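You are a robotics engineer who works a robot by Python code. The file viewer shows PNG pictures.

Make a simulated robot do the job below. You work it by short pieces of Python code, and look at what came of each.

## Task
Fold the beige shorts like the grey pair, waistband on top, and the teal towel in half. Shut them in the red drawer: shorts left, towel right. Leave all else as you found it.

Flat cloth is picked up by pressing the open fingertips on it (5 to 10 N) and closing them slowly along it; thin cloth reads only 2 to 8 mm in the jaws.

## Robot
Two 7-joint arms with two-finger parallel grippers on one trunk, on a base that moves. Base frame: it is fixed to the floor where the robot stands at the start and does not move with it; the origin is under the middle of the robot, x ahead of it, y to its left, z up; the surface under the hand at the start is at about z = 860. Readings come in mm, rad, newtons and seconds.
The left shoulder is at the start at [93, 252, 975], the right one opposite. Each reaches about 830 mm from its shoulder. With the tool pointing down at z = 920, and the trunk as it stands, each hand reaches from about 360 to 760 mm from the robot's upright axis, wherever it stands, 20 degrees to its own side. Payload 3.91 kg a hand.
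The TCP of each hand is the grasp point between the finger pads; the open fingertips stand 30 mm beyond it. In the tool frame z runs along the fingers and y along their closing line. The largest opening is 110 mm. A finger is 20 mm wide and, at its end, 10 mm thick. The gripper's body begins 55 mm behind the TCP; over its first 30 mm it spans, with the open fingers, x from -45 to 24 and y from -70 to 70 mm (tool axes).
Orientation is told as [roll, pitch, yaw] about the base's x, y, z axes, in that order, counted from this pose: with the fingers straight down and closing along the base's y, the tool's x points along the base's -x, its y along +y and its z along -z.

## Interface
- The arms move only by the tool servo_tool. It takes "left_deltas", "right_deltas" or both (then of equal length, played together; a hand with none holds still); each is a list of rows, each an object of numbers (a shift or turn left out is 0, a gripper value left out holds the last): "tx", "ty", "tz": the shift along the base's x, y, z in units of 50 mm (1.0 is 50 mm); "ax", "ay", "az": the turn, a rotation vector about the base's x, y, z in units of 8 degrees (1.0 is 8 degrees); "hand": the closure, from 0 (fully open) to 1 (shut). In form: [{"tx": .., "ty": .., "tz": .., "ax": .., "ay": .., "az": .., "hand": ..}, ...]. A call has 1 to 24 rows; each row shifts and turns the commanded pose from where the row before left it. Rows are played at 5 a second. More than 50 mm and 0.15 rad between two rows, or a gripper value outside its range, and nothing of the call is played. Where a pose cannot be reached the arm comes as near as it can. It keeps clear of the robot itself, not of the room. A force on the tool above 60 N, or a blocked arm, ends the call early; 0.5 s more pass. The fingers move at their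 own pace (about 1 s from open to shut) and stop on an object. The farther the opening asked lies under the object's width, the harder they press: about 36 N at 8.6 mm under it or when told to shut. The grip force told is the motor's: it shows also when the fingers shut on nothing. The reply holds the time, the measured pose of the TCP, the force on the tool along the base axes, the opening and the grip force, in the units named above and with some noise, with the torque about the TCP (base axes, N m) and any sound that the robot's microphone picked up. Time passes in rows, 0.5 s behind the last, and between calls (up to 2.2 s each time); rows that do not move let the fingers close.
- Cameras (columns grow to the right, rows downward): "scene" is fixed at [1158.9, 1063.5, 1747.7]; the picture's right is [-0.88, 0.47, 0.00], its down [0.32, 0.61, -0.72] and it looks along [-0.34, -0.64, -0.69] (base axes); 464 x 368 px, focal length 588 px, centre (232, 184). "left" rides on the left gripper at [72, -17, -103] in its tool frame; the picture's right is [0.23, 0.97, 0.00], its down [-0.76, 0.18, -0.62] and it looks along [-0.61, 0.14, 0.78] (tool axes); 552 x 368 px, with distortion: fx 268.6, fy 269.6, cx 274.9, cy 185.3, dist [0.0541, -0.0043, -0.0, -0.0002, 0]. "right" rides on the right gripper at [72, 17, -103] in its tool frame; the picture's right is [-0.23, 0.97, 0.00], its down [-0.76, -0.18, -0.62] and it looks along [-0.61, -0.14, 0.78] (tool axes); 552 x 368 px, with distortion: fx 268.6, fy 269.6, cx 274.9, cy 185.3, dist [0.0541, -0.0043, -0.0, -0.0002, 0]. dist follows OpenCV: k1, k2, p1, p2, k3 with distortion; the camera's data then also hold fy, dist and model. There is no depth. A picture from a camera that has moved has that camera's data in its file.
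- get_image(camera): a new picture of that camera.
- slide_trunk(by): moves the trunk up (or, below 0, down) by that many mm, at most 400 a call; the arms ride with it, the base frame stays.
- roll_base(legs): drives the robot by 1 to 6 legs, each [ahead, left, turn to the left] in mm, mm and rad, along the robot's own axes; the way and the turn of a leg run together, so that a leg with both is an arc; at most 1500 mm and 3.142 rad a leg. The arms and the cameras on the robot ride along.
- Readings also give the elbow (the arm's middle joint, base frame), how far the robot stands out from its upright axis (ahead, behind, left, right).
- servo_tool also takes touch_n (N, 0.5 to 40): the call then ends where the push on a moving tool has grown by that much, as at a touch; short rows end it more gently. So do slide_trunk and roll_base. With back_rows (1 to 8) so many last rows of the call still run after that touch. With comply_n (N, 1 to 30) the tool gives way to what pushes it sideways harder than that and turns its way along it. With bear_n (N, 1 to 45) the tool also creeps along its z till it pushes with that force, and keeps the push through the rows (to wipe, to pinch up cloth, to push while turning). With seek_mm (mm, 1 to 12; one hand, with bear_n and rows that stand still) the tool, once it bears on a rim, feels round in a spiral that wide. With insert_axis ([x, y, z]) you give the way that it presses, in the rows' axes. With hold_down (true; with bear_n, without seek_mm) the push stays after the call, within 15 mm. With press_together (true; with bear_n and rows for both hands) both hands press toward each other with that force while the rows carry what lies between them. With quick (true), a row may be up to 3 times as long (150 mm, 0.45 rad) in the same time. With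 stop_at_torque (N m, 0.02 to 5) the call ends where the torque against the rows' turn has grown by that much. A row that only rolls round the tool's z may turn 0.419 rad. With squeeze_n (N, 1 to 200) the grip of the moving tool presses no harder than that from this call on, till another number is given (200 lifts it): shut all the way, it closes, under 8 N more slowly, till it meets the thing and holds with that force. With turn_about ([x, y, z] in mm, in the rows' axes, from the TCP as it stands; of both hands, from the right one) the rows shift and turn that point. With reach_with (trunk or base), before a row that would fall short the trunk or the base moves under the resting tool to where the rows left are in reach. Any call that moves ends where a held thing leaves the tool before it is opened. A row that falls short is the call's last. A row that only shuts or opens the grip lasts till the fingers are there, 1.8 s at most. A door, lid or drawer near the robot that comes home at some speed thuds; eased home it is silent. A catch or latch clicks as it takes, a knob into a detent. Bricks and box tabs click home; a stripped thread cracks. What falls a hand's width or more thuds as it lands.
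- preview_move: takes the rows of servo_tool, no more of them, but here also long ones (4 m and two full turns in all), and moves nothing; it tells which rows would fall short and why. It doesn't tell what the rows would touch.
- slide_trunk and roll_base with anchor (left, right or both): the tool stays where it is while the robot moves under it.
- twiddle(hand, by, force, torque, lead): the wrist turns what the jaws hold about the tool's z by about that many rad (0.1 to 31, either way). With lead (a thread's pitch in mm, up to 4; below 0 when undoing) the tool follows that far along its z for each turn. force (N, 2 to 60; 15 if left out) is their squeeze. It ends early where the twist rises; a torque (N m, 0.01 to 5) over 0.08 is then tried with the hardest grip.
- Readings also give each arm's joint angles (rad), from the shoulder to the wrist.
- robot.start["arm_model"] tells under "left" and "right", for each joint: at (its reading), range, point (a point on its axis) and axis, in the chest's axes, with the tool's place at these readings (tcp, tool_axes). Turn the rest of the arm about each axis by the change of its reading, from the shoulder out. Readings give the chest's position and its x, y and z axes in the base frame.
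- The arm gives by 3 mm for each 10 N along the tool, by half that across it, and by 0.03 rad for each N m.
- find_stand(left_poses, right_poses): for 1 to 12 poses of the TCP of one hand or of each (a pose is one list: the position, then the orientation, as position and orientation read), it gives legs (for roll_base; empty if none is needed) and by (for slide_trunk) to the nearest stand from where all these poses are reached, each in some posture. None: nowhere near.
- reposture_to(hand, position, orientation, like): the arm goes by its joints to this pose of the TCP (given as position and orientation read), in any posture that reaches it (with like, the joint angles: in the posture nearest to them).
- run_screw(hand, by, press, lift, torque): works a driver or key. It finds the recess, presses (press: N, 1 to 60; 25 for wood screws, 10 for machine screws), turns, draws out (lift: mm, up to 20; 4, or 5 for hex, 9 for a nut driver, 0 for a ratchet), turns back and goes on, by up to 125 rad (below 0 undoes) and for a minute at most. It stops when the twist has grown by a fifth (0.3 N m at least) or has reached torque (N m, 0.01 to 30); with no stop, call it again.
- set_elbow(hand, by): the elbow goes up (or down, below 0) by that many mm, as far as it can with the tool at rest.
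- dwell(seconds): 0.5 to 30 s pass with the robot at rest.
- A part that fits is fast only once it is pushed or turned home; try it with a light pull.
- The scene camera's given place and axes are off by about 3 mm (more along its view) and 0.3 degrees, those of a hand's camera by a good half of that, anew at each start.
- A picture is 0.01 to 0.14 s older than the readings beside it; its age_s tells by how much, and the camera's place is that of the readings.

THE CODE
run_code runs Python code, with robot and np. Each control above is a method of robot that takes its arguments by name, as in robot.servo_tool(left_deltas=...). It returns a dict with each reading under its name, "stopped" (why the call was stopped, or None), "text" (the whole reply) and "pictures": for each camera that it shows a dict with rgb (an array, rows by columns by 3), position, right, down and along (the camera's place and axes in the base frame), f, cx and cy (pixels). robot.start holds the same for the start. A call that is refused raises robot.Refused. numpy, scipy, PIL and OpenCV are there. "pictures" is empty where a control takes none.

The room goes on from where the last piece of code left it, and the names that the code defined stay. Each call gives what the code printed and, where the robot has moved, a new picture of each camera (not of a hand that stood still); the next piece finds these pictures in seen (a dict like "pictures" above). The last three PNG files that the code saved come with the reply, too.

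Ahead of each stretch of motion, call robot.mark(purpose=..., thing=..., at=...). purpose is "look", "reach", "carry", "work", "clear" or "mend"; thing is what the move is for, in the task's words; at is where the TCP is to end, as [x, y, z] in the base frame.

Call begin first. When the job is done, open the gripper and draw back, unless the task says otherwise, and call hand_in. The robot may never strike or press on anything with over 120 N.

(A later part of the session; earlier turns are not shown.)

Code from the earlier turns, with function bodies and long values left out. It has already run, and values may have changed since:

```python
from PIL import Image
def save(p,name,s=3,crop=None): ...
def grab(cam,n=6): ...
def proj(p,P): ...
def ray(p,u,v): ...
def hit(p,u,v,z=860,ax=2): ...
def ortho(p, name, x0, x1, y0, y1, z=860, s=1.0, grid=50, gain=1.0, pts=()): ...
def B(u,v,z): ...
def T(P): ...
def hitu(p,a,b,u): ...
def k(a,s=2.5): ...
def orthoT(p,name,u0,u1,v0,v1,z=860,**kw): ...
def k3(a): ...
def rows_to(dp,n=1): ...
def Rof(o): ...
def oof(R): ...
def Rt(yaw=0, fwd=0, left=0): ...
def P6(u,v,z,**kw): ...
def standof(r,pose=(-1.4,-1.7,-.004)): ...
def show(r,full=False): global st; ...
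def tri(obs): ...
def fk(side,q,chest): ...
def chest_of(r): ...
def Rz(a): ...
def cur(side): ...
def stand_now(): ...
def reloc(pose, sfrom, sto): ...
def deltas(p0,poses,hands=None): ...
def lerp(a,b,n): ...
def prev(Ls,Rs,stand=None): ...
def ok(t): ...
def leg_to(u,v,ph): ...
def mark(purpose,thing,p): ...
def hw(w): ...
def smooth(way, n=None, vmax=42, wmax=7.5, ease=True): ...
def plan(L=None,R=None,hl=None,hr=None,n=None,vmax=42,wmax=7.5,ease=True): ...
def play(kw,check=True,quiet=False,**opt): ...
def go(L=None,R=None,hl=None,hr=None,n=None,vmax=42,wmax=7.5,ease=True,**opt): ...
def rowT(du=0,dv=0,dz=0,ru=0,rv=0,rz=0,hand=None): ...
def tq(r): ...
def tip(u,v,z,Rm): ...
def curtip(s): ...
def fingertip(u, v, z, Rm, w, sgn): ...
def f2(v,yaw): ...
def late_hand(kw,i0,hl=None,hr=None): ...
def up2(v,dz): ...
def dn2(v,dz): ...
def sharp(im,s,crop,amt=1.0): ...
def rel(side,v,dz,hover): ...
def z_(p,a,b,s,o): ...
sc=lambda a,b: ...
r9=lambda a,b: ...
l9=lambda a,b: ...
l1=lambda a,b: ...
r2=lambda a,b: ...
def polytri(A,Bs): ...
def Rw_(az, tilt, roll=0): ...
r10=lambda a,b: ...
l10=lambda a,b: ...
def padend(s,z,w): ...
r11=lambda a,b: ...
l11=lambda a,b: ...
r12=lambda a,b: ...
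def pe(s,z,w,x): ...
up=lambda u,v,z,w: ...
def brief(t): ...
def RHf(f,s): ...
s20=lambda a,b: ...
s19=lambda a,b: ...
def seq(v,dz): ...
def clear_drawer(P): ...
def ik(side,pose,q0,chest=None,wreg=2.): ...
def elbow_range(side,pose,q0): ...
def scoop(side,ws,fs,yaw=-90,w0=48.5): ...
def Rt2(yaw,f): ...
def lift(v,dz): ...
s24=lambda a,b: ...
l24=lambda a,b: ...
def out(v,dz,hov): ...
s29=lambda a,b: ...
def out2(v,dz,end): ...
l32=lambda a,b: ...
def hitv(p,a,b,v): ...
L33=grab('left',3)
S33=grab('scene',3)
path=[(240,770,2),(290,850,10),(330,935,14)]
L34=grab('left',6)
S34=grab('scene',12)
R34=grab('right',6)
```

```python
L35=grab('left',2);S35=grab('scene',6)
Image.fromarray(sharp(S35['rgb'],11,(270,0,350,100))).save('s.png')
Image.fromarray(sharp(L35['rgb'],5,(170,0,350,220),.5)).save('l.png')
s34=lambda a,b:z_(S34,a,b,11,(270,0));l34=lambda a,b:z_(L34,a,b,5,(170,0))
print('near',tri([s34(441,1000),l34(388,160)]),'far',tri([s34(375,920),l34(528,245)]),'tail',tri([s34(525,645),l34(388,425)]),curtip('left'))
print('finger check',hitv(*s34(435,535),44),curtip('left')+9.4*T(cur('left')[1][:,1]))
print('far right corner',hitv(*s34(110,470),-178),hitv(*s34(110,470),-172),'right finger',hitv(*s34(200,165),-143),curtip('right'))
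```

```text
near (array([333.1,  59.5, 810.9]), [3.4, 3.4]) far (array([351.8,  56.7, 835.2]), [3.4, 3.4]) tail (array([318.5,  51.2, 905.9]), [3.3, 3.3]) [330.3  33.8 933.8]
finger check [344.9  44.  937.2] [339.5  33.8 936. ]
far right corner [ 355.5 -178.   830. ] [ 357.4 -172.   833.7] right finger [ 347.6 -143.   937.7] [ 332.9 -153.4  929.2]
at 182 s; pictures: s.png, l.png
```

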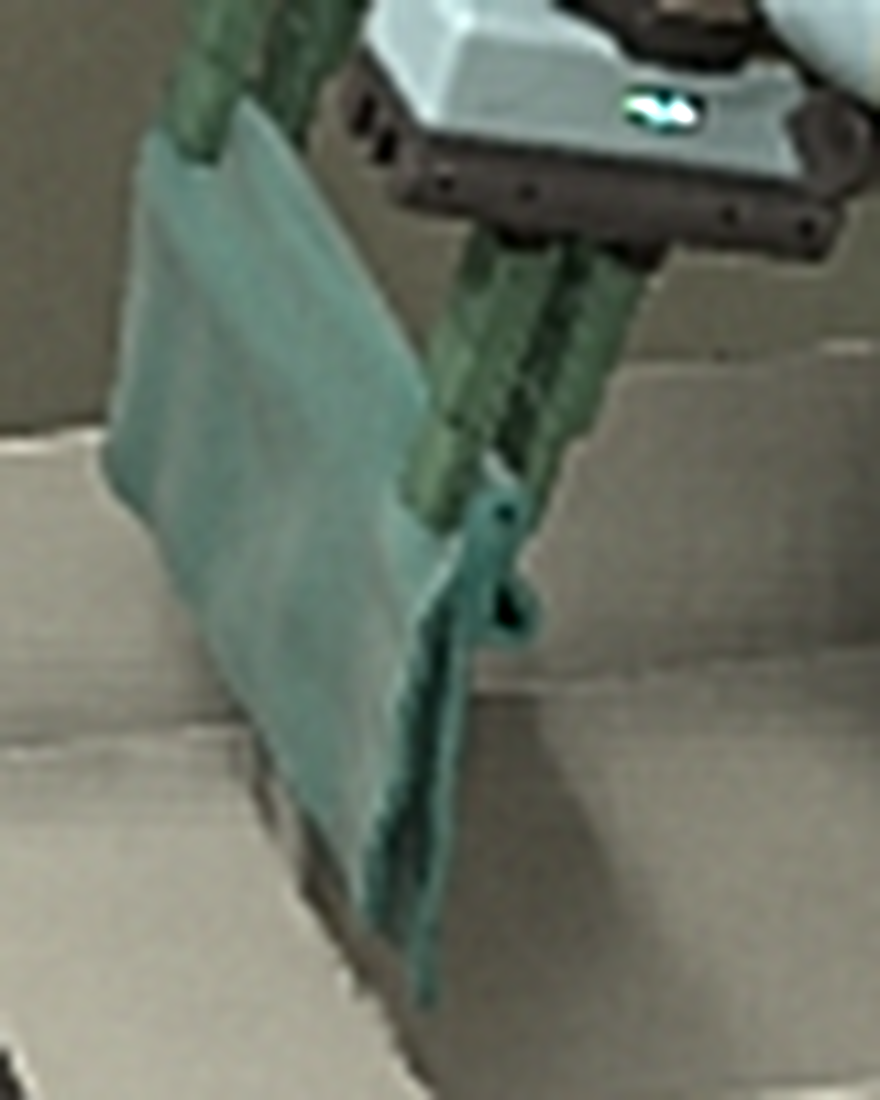

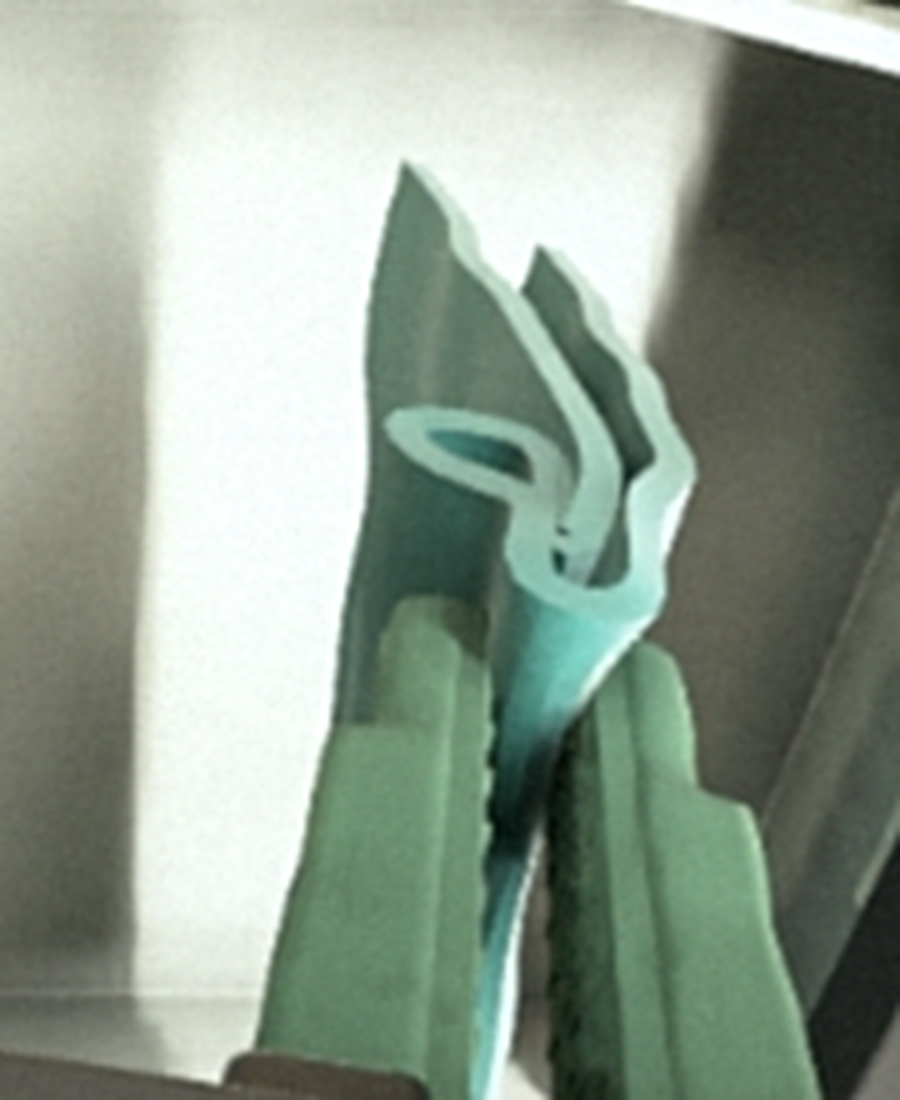

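```python
print(curtip('left'),curtip('right'))
print(stand_now())
pl=grab('left',3); pr=grab('right',3); ps=grab('scene',3)
save(pl,'l.png',2); save(pr,'r.png',2); save(ps,'s.png',2)
```

```text
[330.3  33.8 933.8] [ 332.9 -153.4  929.2]
(np.float64(-191.19259312666168), np.float64(-46.09818145548477), np.float64(-0.3125646890191468))
at 182 s; pictures: l.png, r.png, s.png
```

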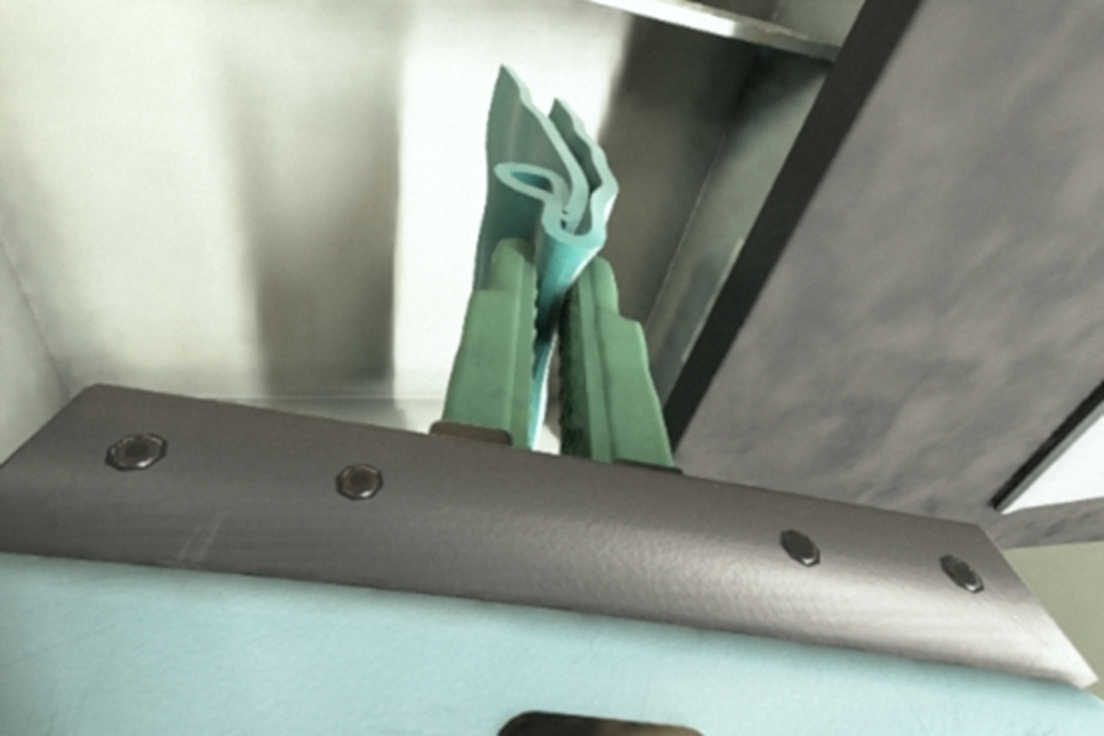

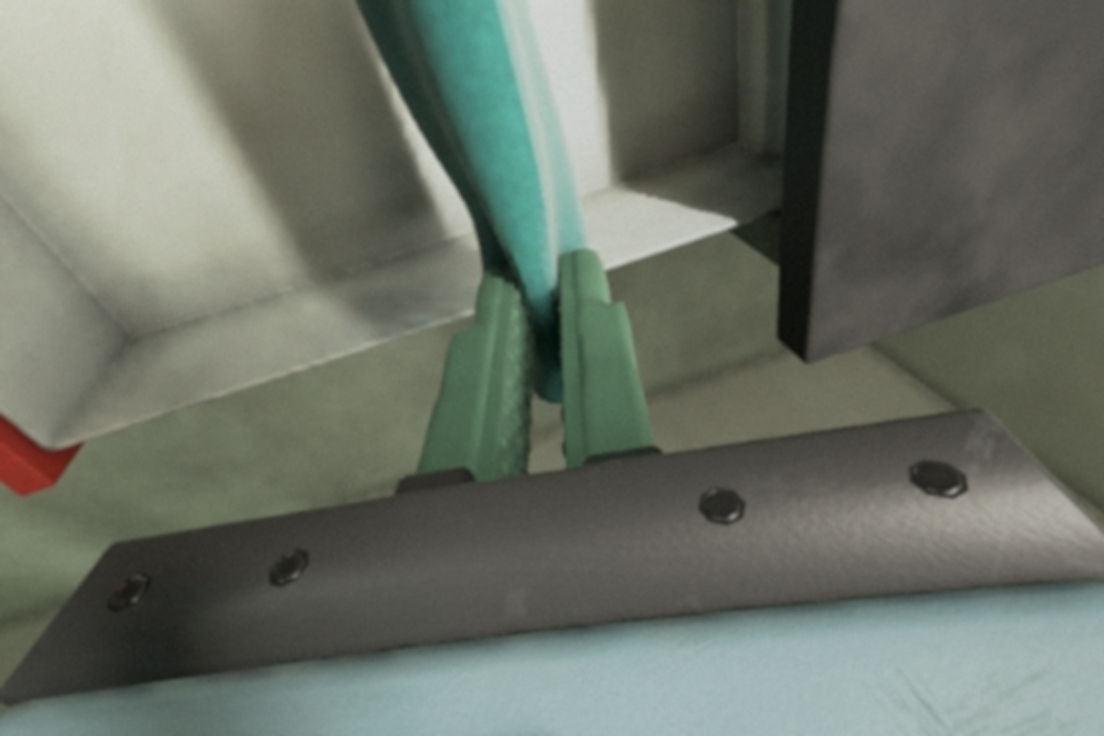

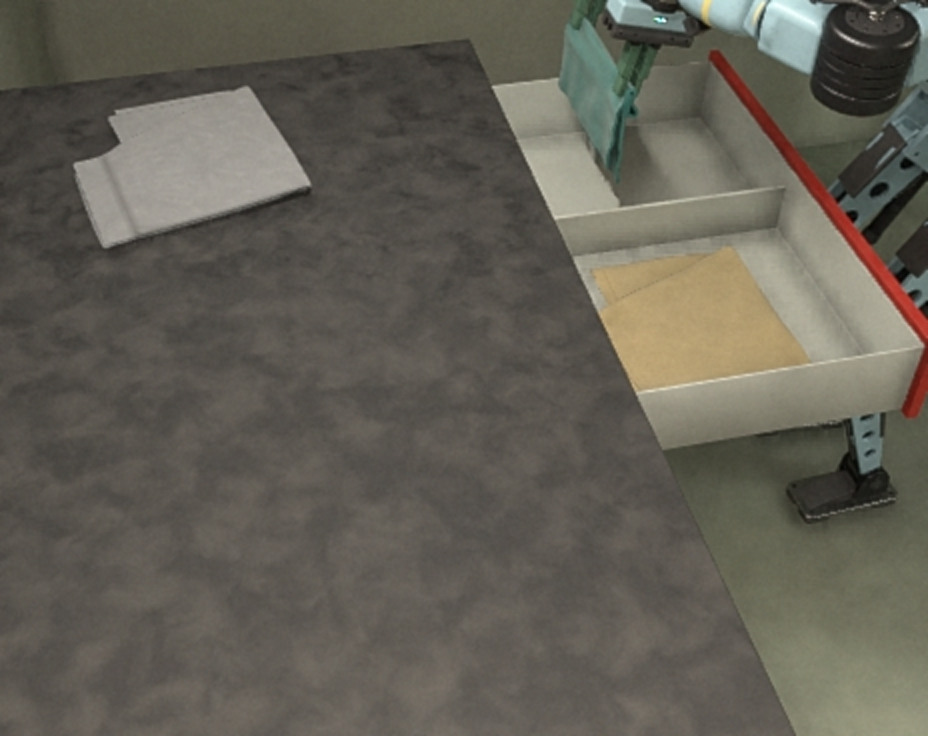

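```python
def both(u,z,f):
    return tip(u,34,z,Rt(-90,f)), tip(u+2,-153,z-5,Rt(-90,f))
mark('mend','teal towel',(430,34,888))
way=[both(400,900,14),both(436,858,14)]
r=go(L=[w[0] for w in way],R=[w[1] for w in way],hl=1,hr=1,vmax=22)
print(curtip('left'),curtip('right'))
pl=grab('left',3); save(pl,'l.png',2)
```

```text
t 184.1 base [-191.2  -46.1] -0.4 chest z 1150.4
  left [428.9  34.4 887. ] zdir [0.25, 0.0, -0.97] ydir [0.97, 0.0, 0.25] F [ 0.6  0.1 -0.4] w 8.8 g 33.1 q [1.864, 0.305, -1.52, 1.302, 1.204, -1.398, -0.543]
  right [ 430.7 -153.7  882.1] zdir [0.25, 0.01, -0.97] ydir [0.97, 0.0, 0.25] F [0.3 1.2 0.4] w 10.2 g 32.6 q [1.833, 0.361, -1.484, 1.326, -1.96, 1.396, -0.6]
  > left joints allow a turn about the tool's z of: [2.443, -4.363]
  > right joints allow a turn about the tool's z of: [4.014, -2.443]
[436.3  34.5 857.9] [ 438.1 -153.5  853. ]
at 184 s; pictures: scene, right, left, l.png
```

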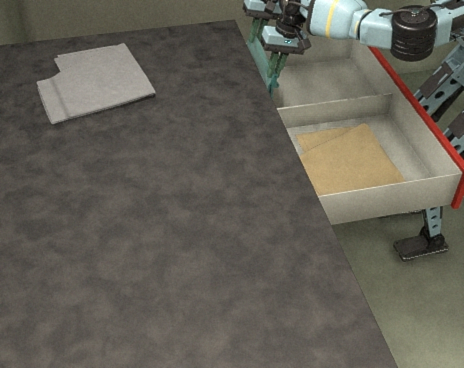

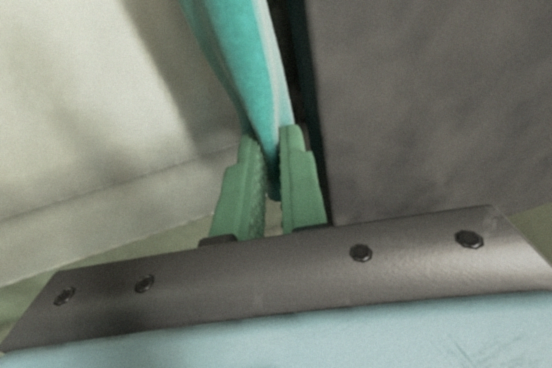

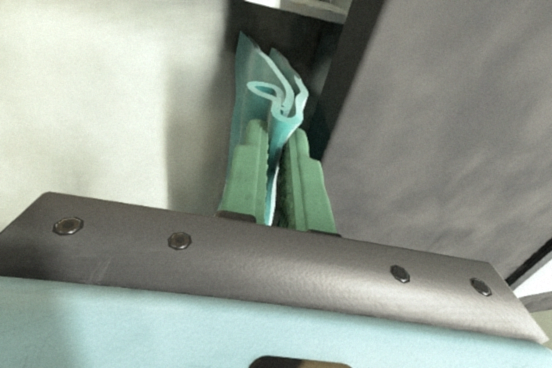

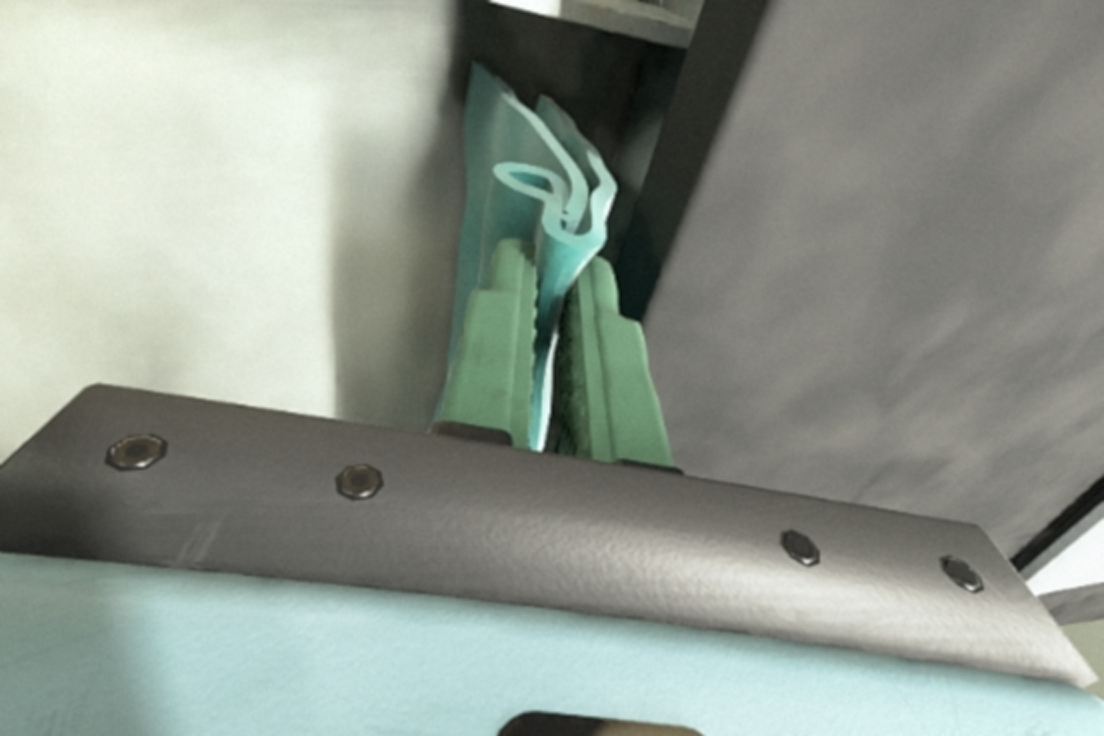

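```python
pl2=grab('left',4); save(pl2,'l.png',4,crop=(190,0,370,160))
ps=grab('scene',4); save(ps,'s.png',5,crop=(220,0,380,130))
```

```text
at 186 s; pictures: l.png, s.png
```

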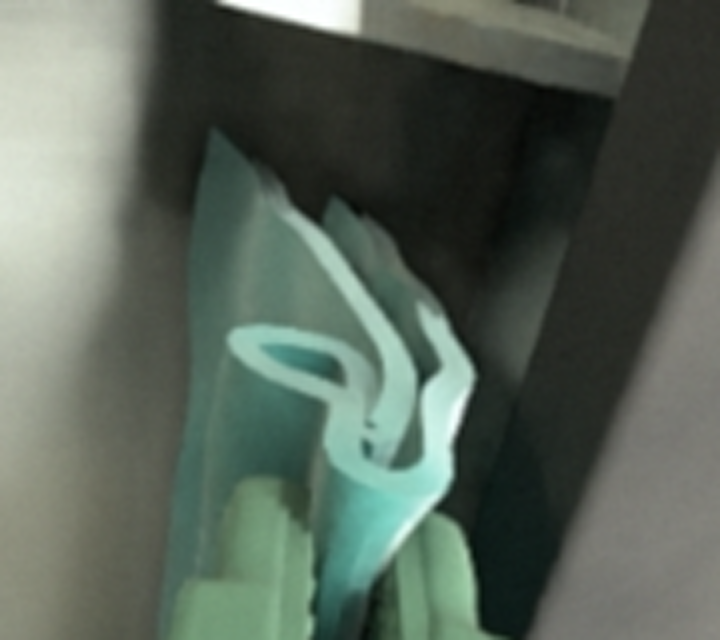

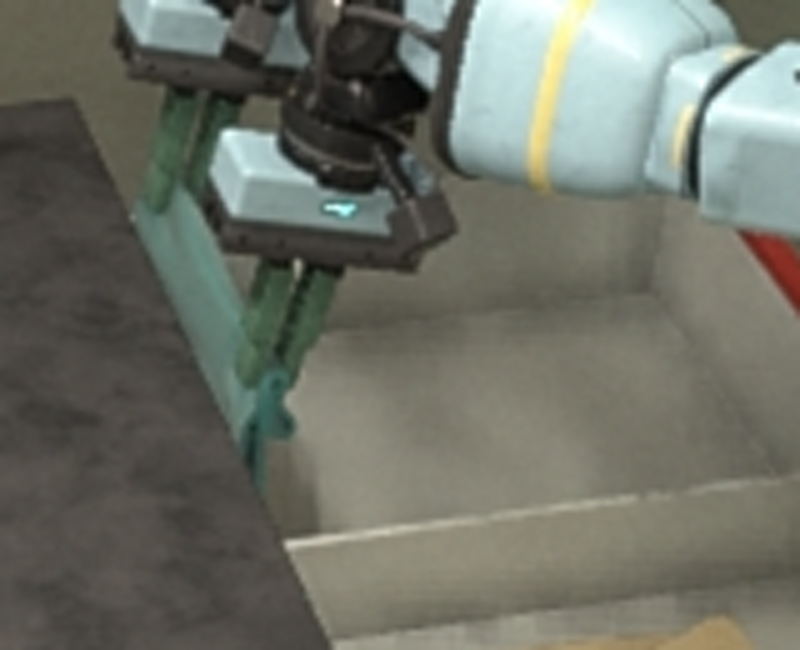

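```python
pl3=grab('left',4); save(pl3,'l.png',4,crop=(190,0,370,160))
for p,x in ((pl2,243.5),):
    for v in (50,55,60,65):
        print(v,hitv(p,x,32,v))
```

```text
50 [446.4  50.  668. ]
55 [441.2  55.  695.3]
60 [436.1  60.  722.5]
65 [430.9  65.  749.7]
at 186 s; pictures: l.png
```

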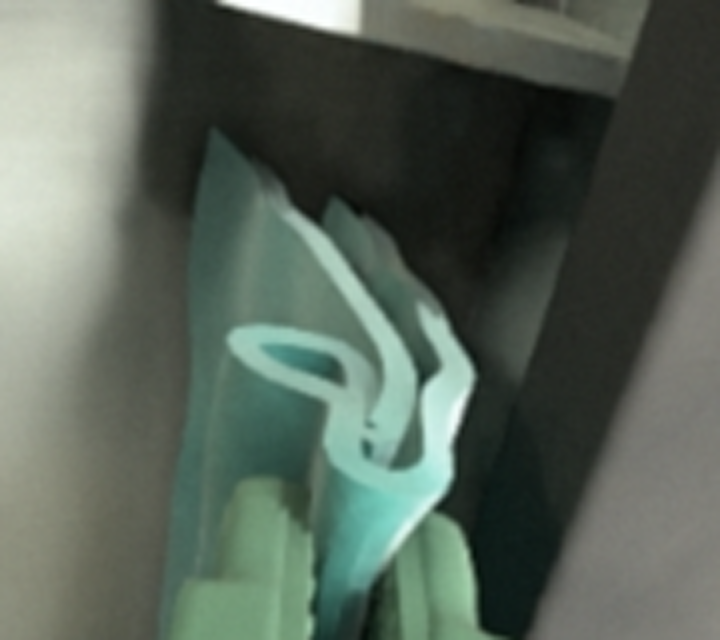

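```python
mark('mend','teal towel',(290,34,850))
way=[both(415,858,14),both(350,841,14),both(294,822,14)]
r=go(L=[w[0] for w in way],R=[w[1] for w in way],hl=1,hr=1,vmax=18)
print(curtip('left'),curtip('right'))
pl=grab('left',3); save(pl,'l.png',2)
ps=grab('scene',4); save(ps,'s.png',5,crop=(230,0,400,130))
```

```text
t 188.6 base [-191.2  -46.1] -0.3 chest z 1150.8
  left [287.1  34.  850.8] zdir [0.24, 0.0, -0.97] ydir [0.97, -0.0, 0.24] F [ 0.5 -0.4 -0.3] w 8.8 g 33.3 q [1.787, 0.478, -1.611, 1.887, 1.082, -1.466, -0.124]
  right [ 288.6 -152.8  845.6] zdir [0.24, -0.0, -0.97] ydir [0.97, -0.0, 0.24] F [0.7 1.4 0.2] w 10.2 g 32.5 q [1.742, 0.55, -1.573, 1.913, -2.091, 1.466, -0.183]
  > left joints allow a turn about the tool's z of: [2.967, -3.665]
  > right joints allow a turn about the tool's z of: [3.665, -2.967]
[294.1  34.  821.6] [ 295.7 -152.9  816.5]
at 189 s; pictures: scene, right, left, l.png, s.png
```

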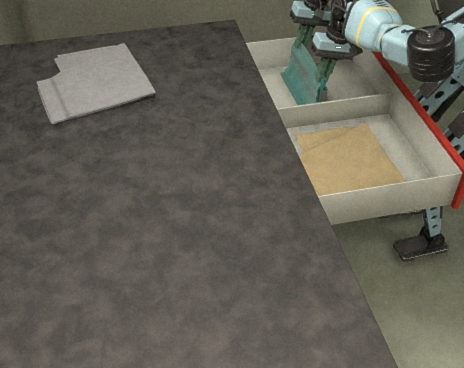

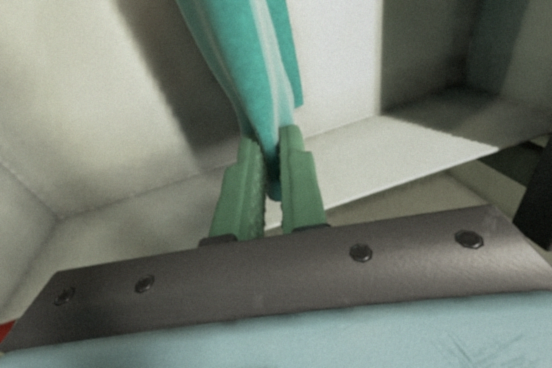

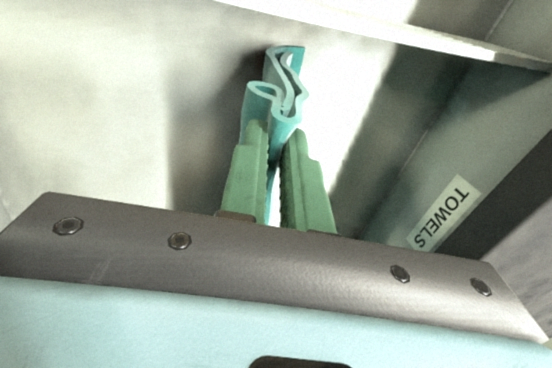

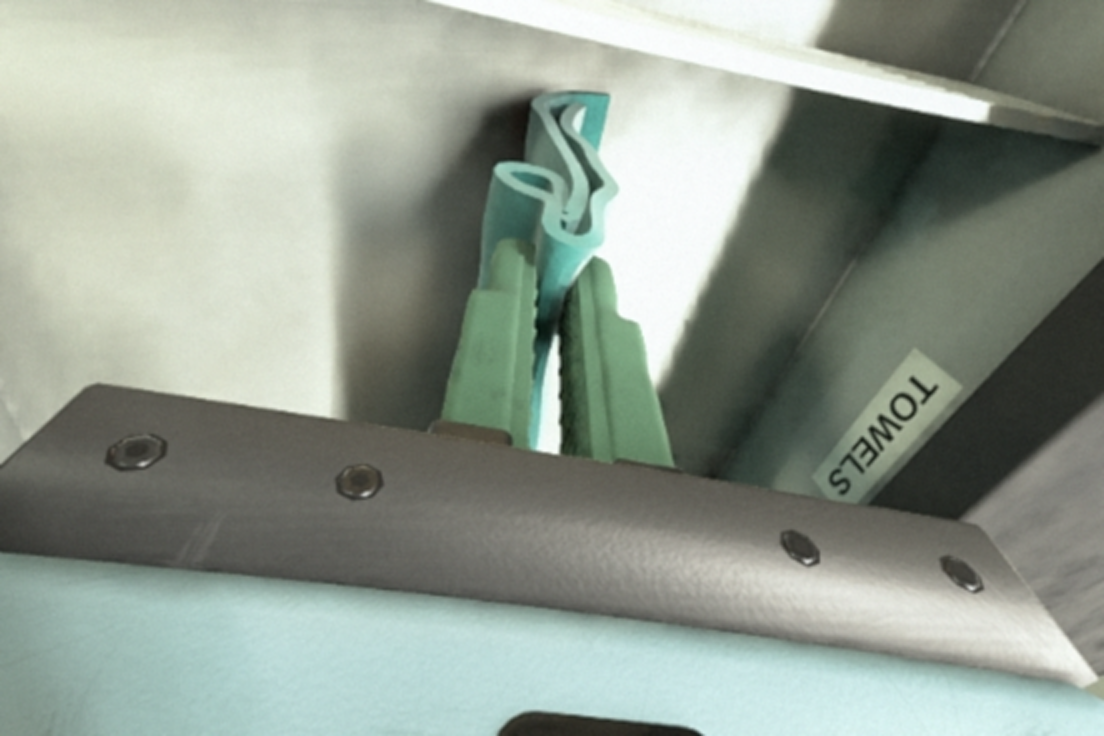

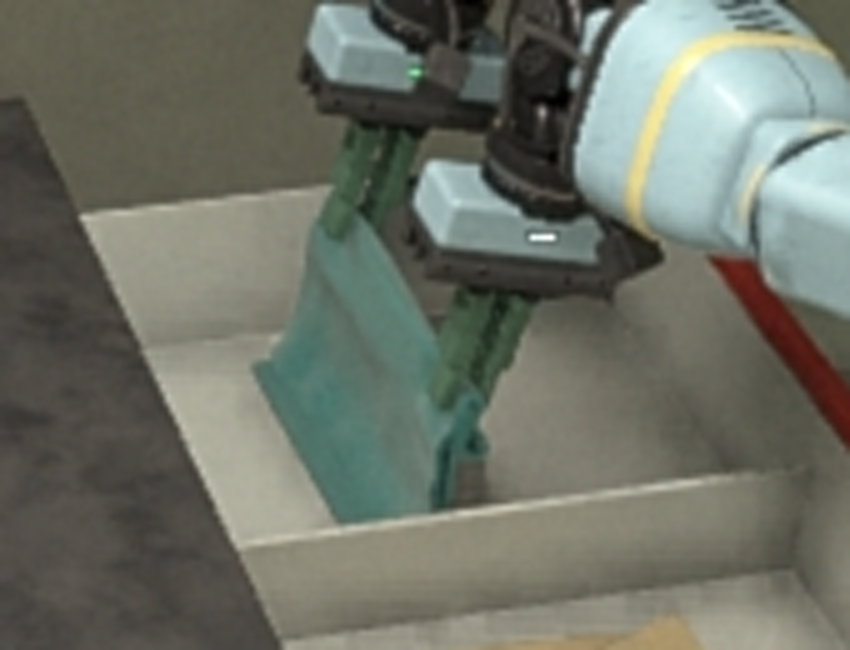

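```python
print(hit(pl,304,47,719))
mark('mend','teal towel',(214,34,760))
way=[both(255,790,10),both(222,756,3),both(214,730,0)]
r=go(L=[w[0] for w in way],R=[w[1] for w in way],hl=1,hr=1,vmax=18)
print(curtip('left'),curtip('right'))
pl=grab('left',3); save(pl,'l.png',2)
pr=grab('right',3); save(pr,'r.png',2)
ps=grab('scene',4); save(ps,'s.png',5,crop=(240,10,410,140))
```

```text
[342.  -25.9 719. ]
t 190.8 base [-191.3  -46.1] -0.3 chest z 1150.6
  left [213.3  33.9 761.3] zdir [0.01, -0.0, -1.0] ydir [1.0, 0.01, 0.0] F [-0.4 -0.   2.6] w 8.8 g 32.5 q [1.62, 0.473, -1.682, 1.871, 1.122, -1.398, -0.103]
  right [ 215.8 -152.9  756.7] zdir [0.0, 0.01, -1.0] ydir [1.0, 0.0, 0.0] F [0.3 1.1 1.9] w 10.2 g 32.8 q [1.571, 0.546, -1.634, 1.888, -2.046, 1.41, -0.183]
  > left joints allow a turn about the tool's z of: [2.967, -3.665]
  > right joints allow a turn about the tool's z of: [3.665, -2.967]
[213.5  33.8 731.3] [ 215.9 -152.7  726.7]
at 191 s; pictures: scene, right, left, l.png, r.png, s.png
```

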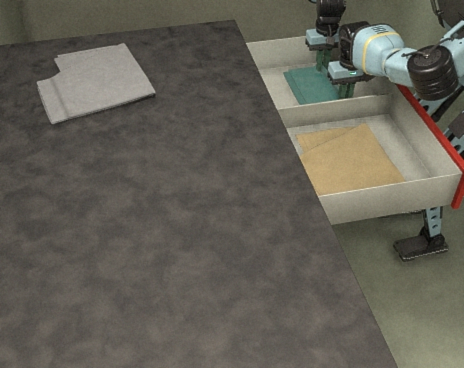

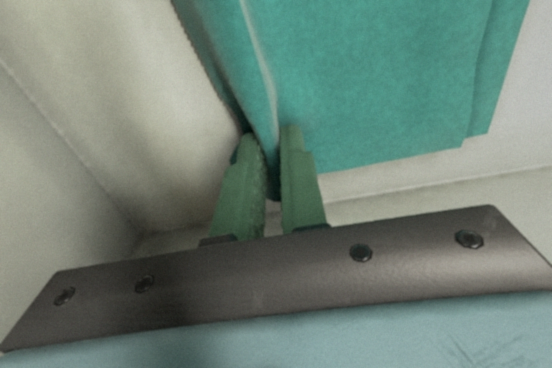

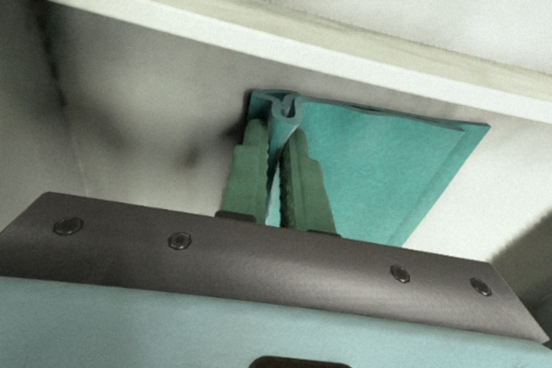

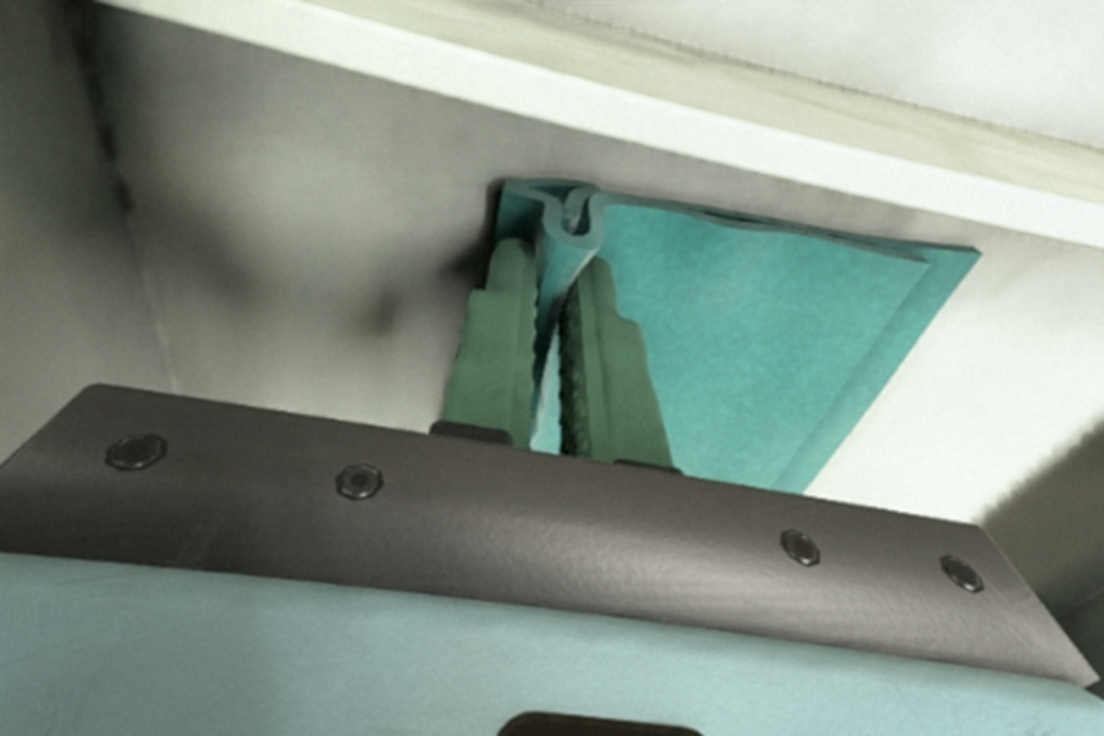

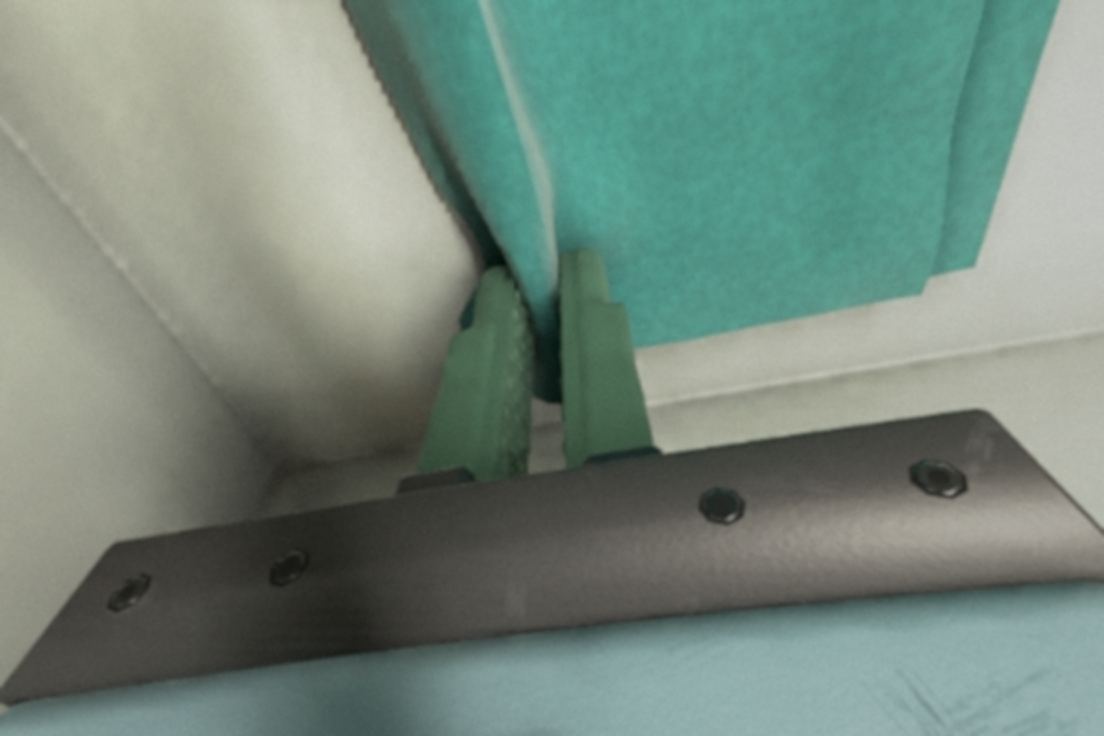

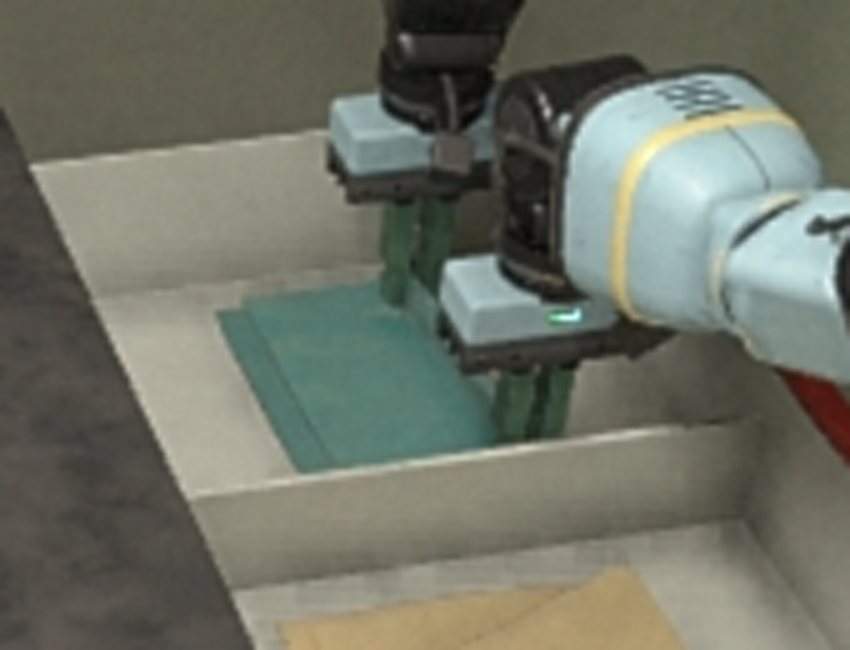

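```python
mark('clear','teal towel',(190,34,758))
ws=[13,21,29,37,45,53,57]
L=[];Rr=[];wprev=9.5
for i,w in enumerate(ws):
    dz=[-1.5,-1,0,0,0,0,0][i]
    L.append(rowT(du=-(w-wprev)/2,dz=dz,hand=hw(w))); Rr.append(rowT(du=-(w-wprev)/2,dz=dz,hand=hw(w))); wprev=w
print(L[:2])
r=play(dict(left_deltas=L,right_deltas=Rr))
print(curtip('left'),curtip('right'))
pl=grab('left',3); save(pl,'l.png',2)
pr=grab('right',3); save(pr,'r.png',2)
ps=grab('scene',4); save(ps,'s.png',5,crop=(240,10,410,140))
```

```text
[{'tx': -0.033791542080772875, 'ty': 0.009117657802492692, 'tz': -0.03, 'ax': 0.0, 'ay': 0.0, 'az': 0.0, 'hand': 0.8818181818181818}, {'tx': -0.07723781047033801, 'ty': 0.020840360691411867, 'tz': -0.02, 'ax': 0.0, 'ay': 0.0, 'az': 0.0, 'hand': 0.8090909090909091}]
t 192.7 base [-191.2  -46.1] -0.3 chest z 1150.5
  left [189.8  34.1 758. ] zdir [0.0, -0.0, -1.0] ydir [1.0, -0.0, 0.0] F [0.8 0.4 1.6] w 56.8 g 0.1 q [1.597, 0.485, -1.696, 1.941, 1.084, -1.414, -0.045]
  right [ 191.9 -153.7  752.9] zdir [0.0, -0.0, -1.0] ydir [1.0, -0.0, 0.0] F [0.8 0.8 0.5] w 57.1 g 0.1 q [1.55, 0.562, -1.651, 1.96, -2.08, 1.426, -0.124]
  > left joints allow a turn about the tool's z of: [3.142, -3.665]
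  > right joints allow a turn about the tool's z of: [3.665, -3.142]
[189.9  34.  728. ] [ 191.9 -153.7  722.9]
at 193 s; pictures: scene, right, left, l.png, r.png, s.png
```

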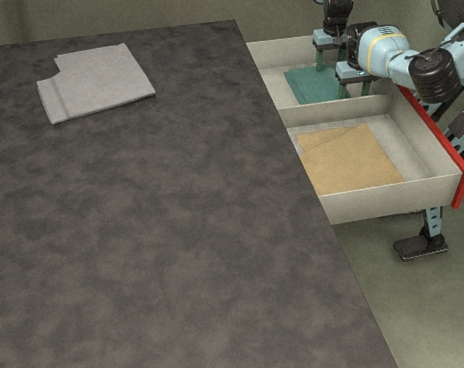

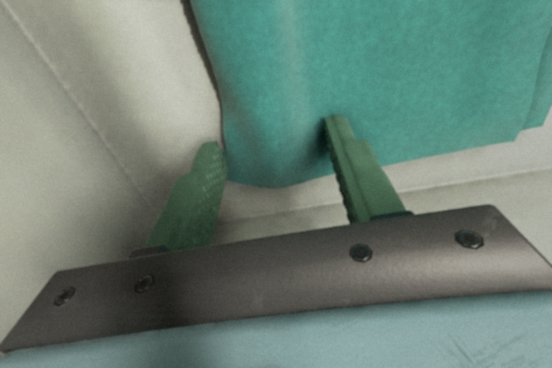

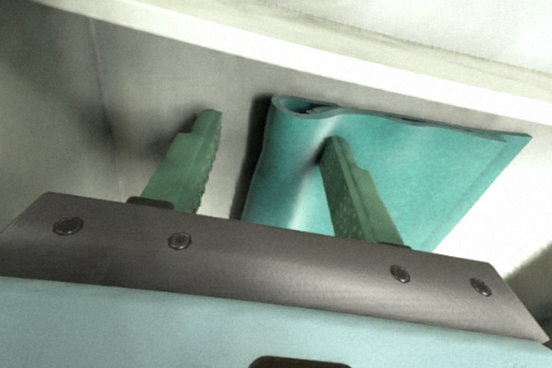

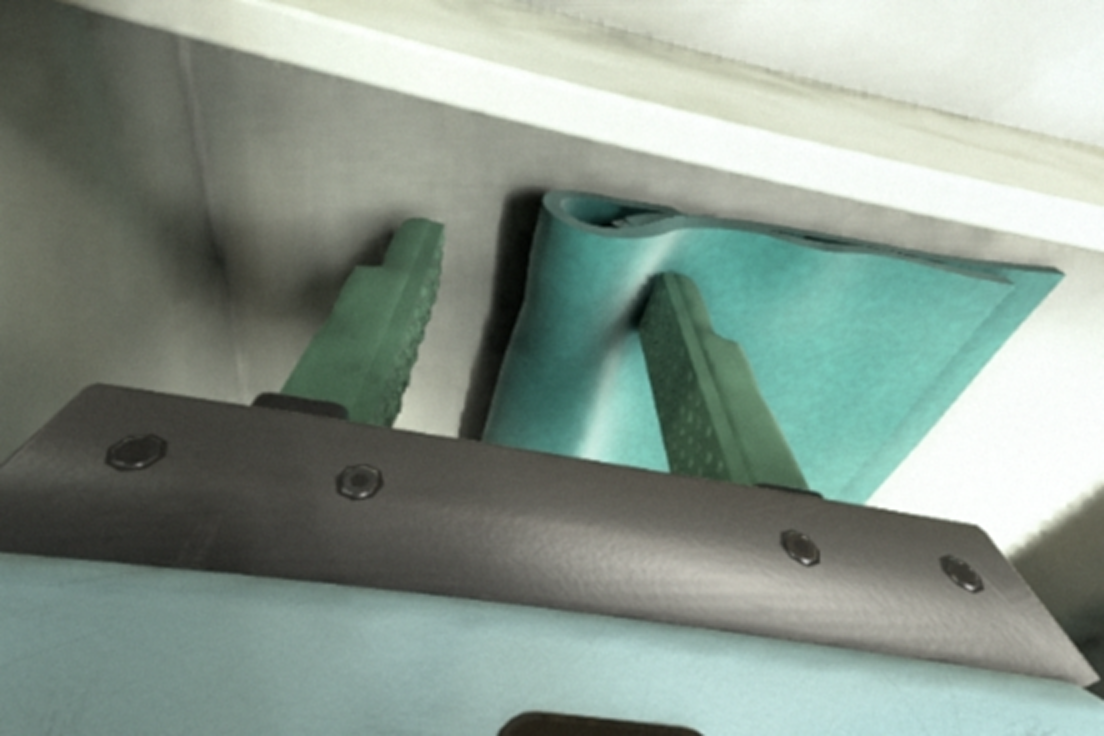

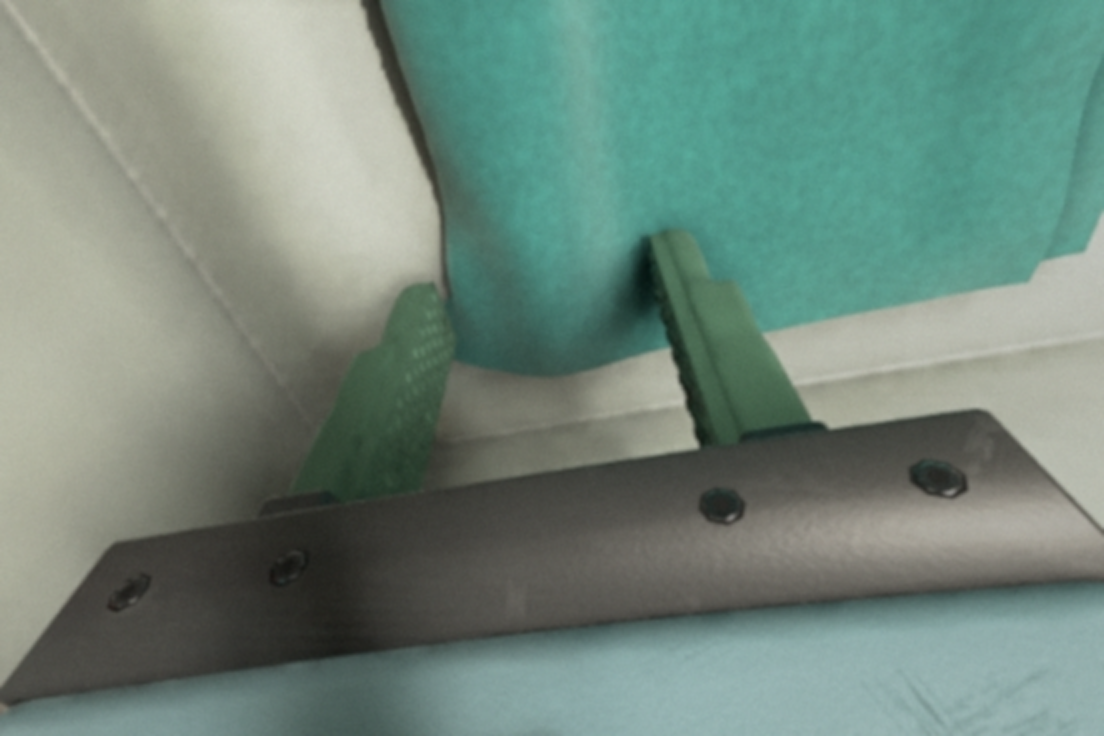

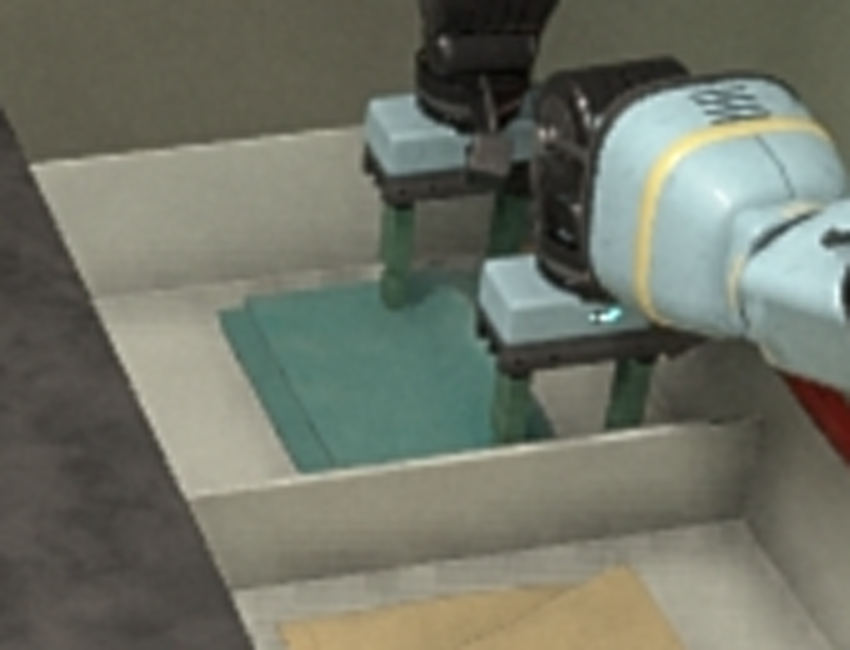

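```python
pl=grab('left',10); pr=grab('right',8)
from PIL import Image
im=sharp(pl['rgb'],9,(255,80,375,150),1.0)
print(type(im))
try:
    im.save('z.png')
except Exception as e:
    Image.fromarray(im).save('z.png')
orthoT(pl,'ol.png',140,380,-60,100,z=722,s=4,grid=20)
orthoT(pr,'or.png',140,380,-220,-20,z=718,s=4,grid=20)
```

```text
<class 'numpy.ndarray'>
at 193 s; pictures: z.png, ol.png, or.png
```

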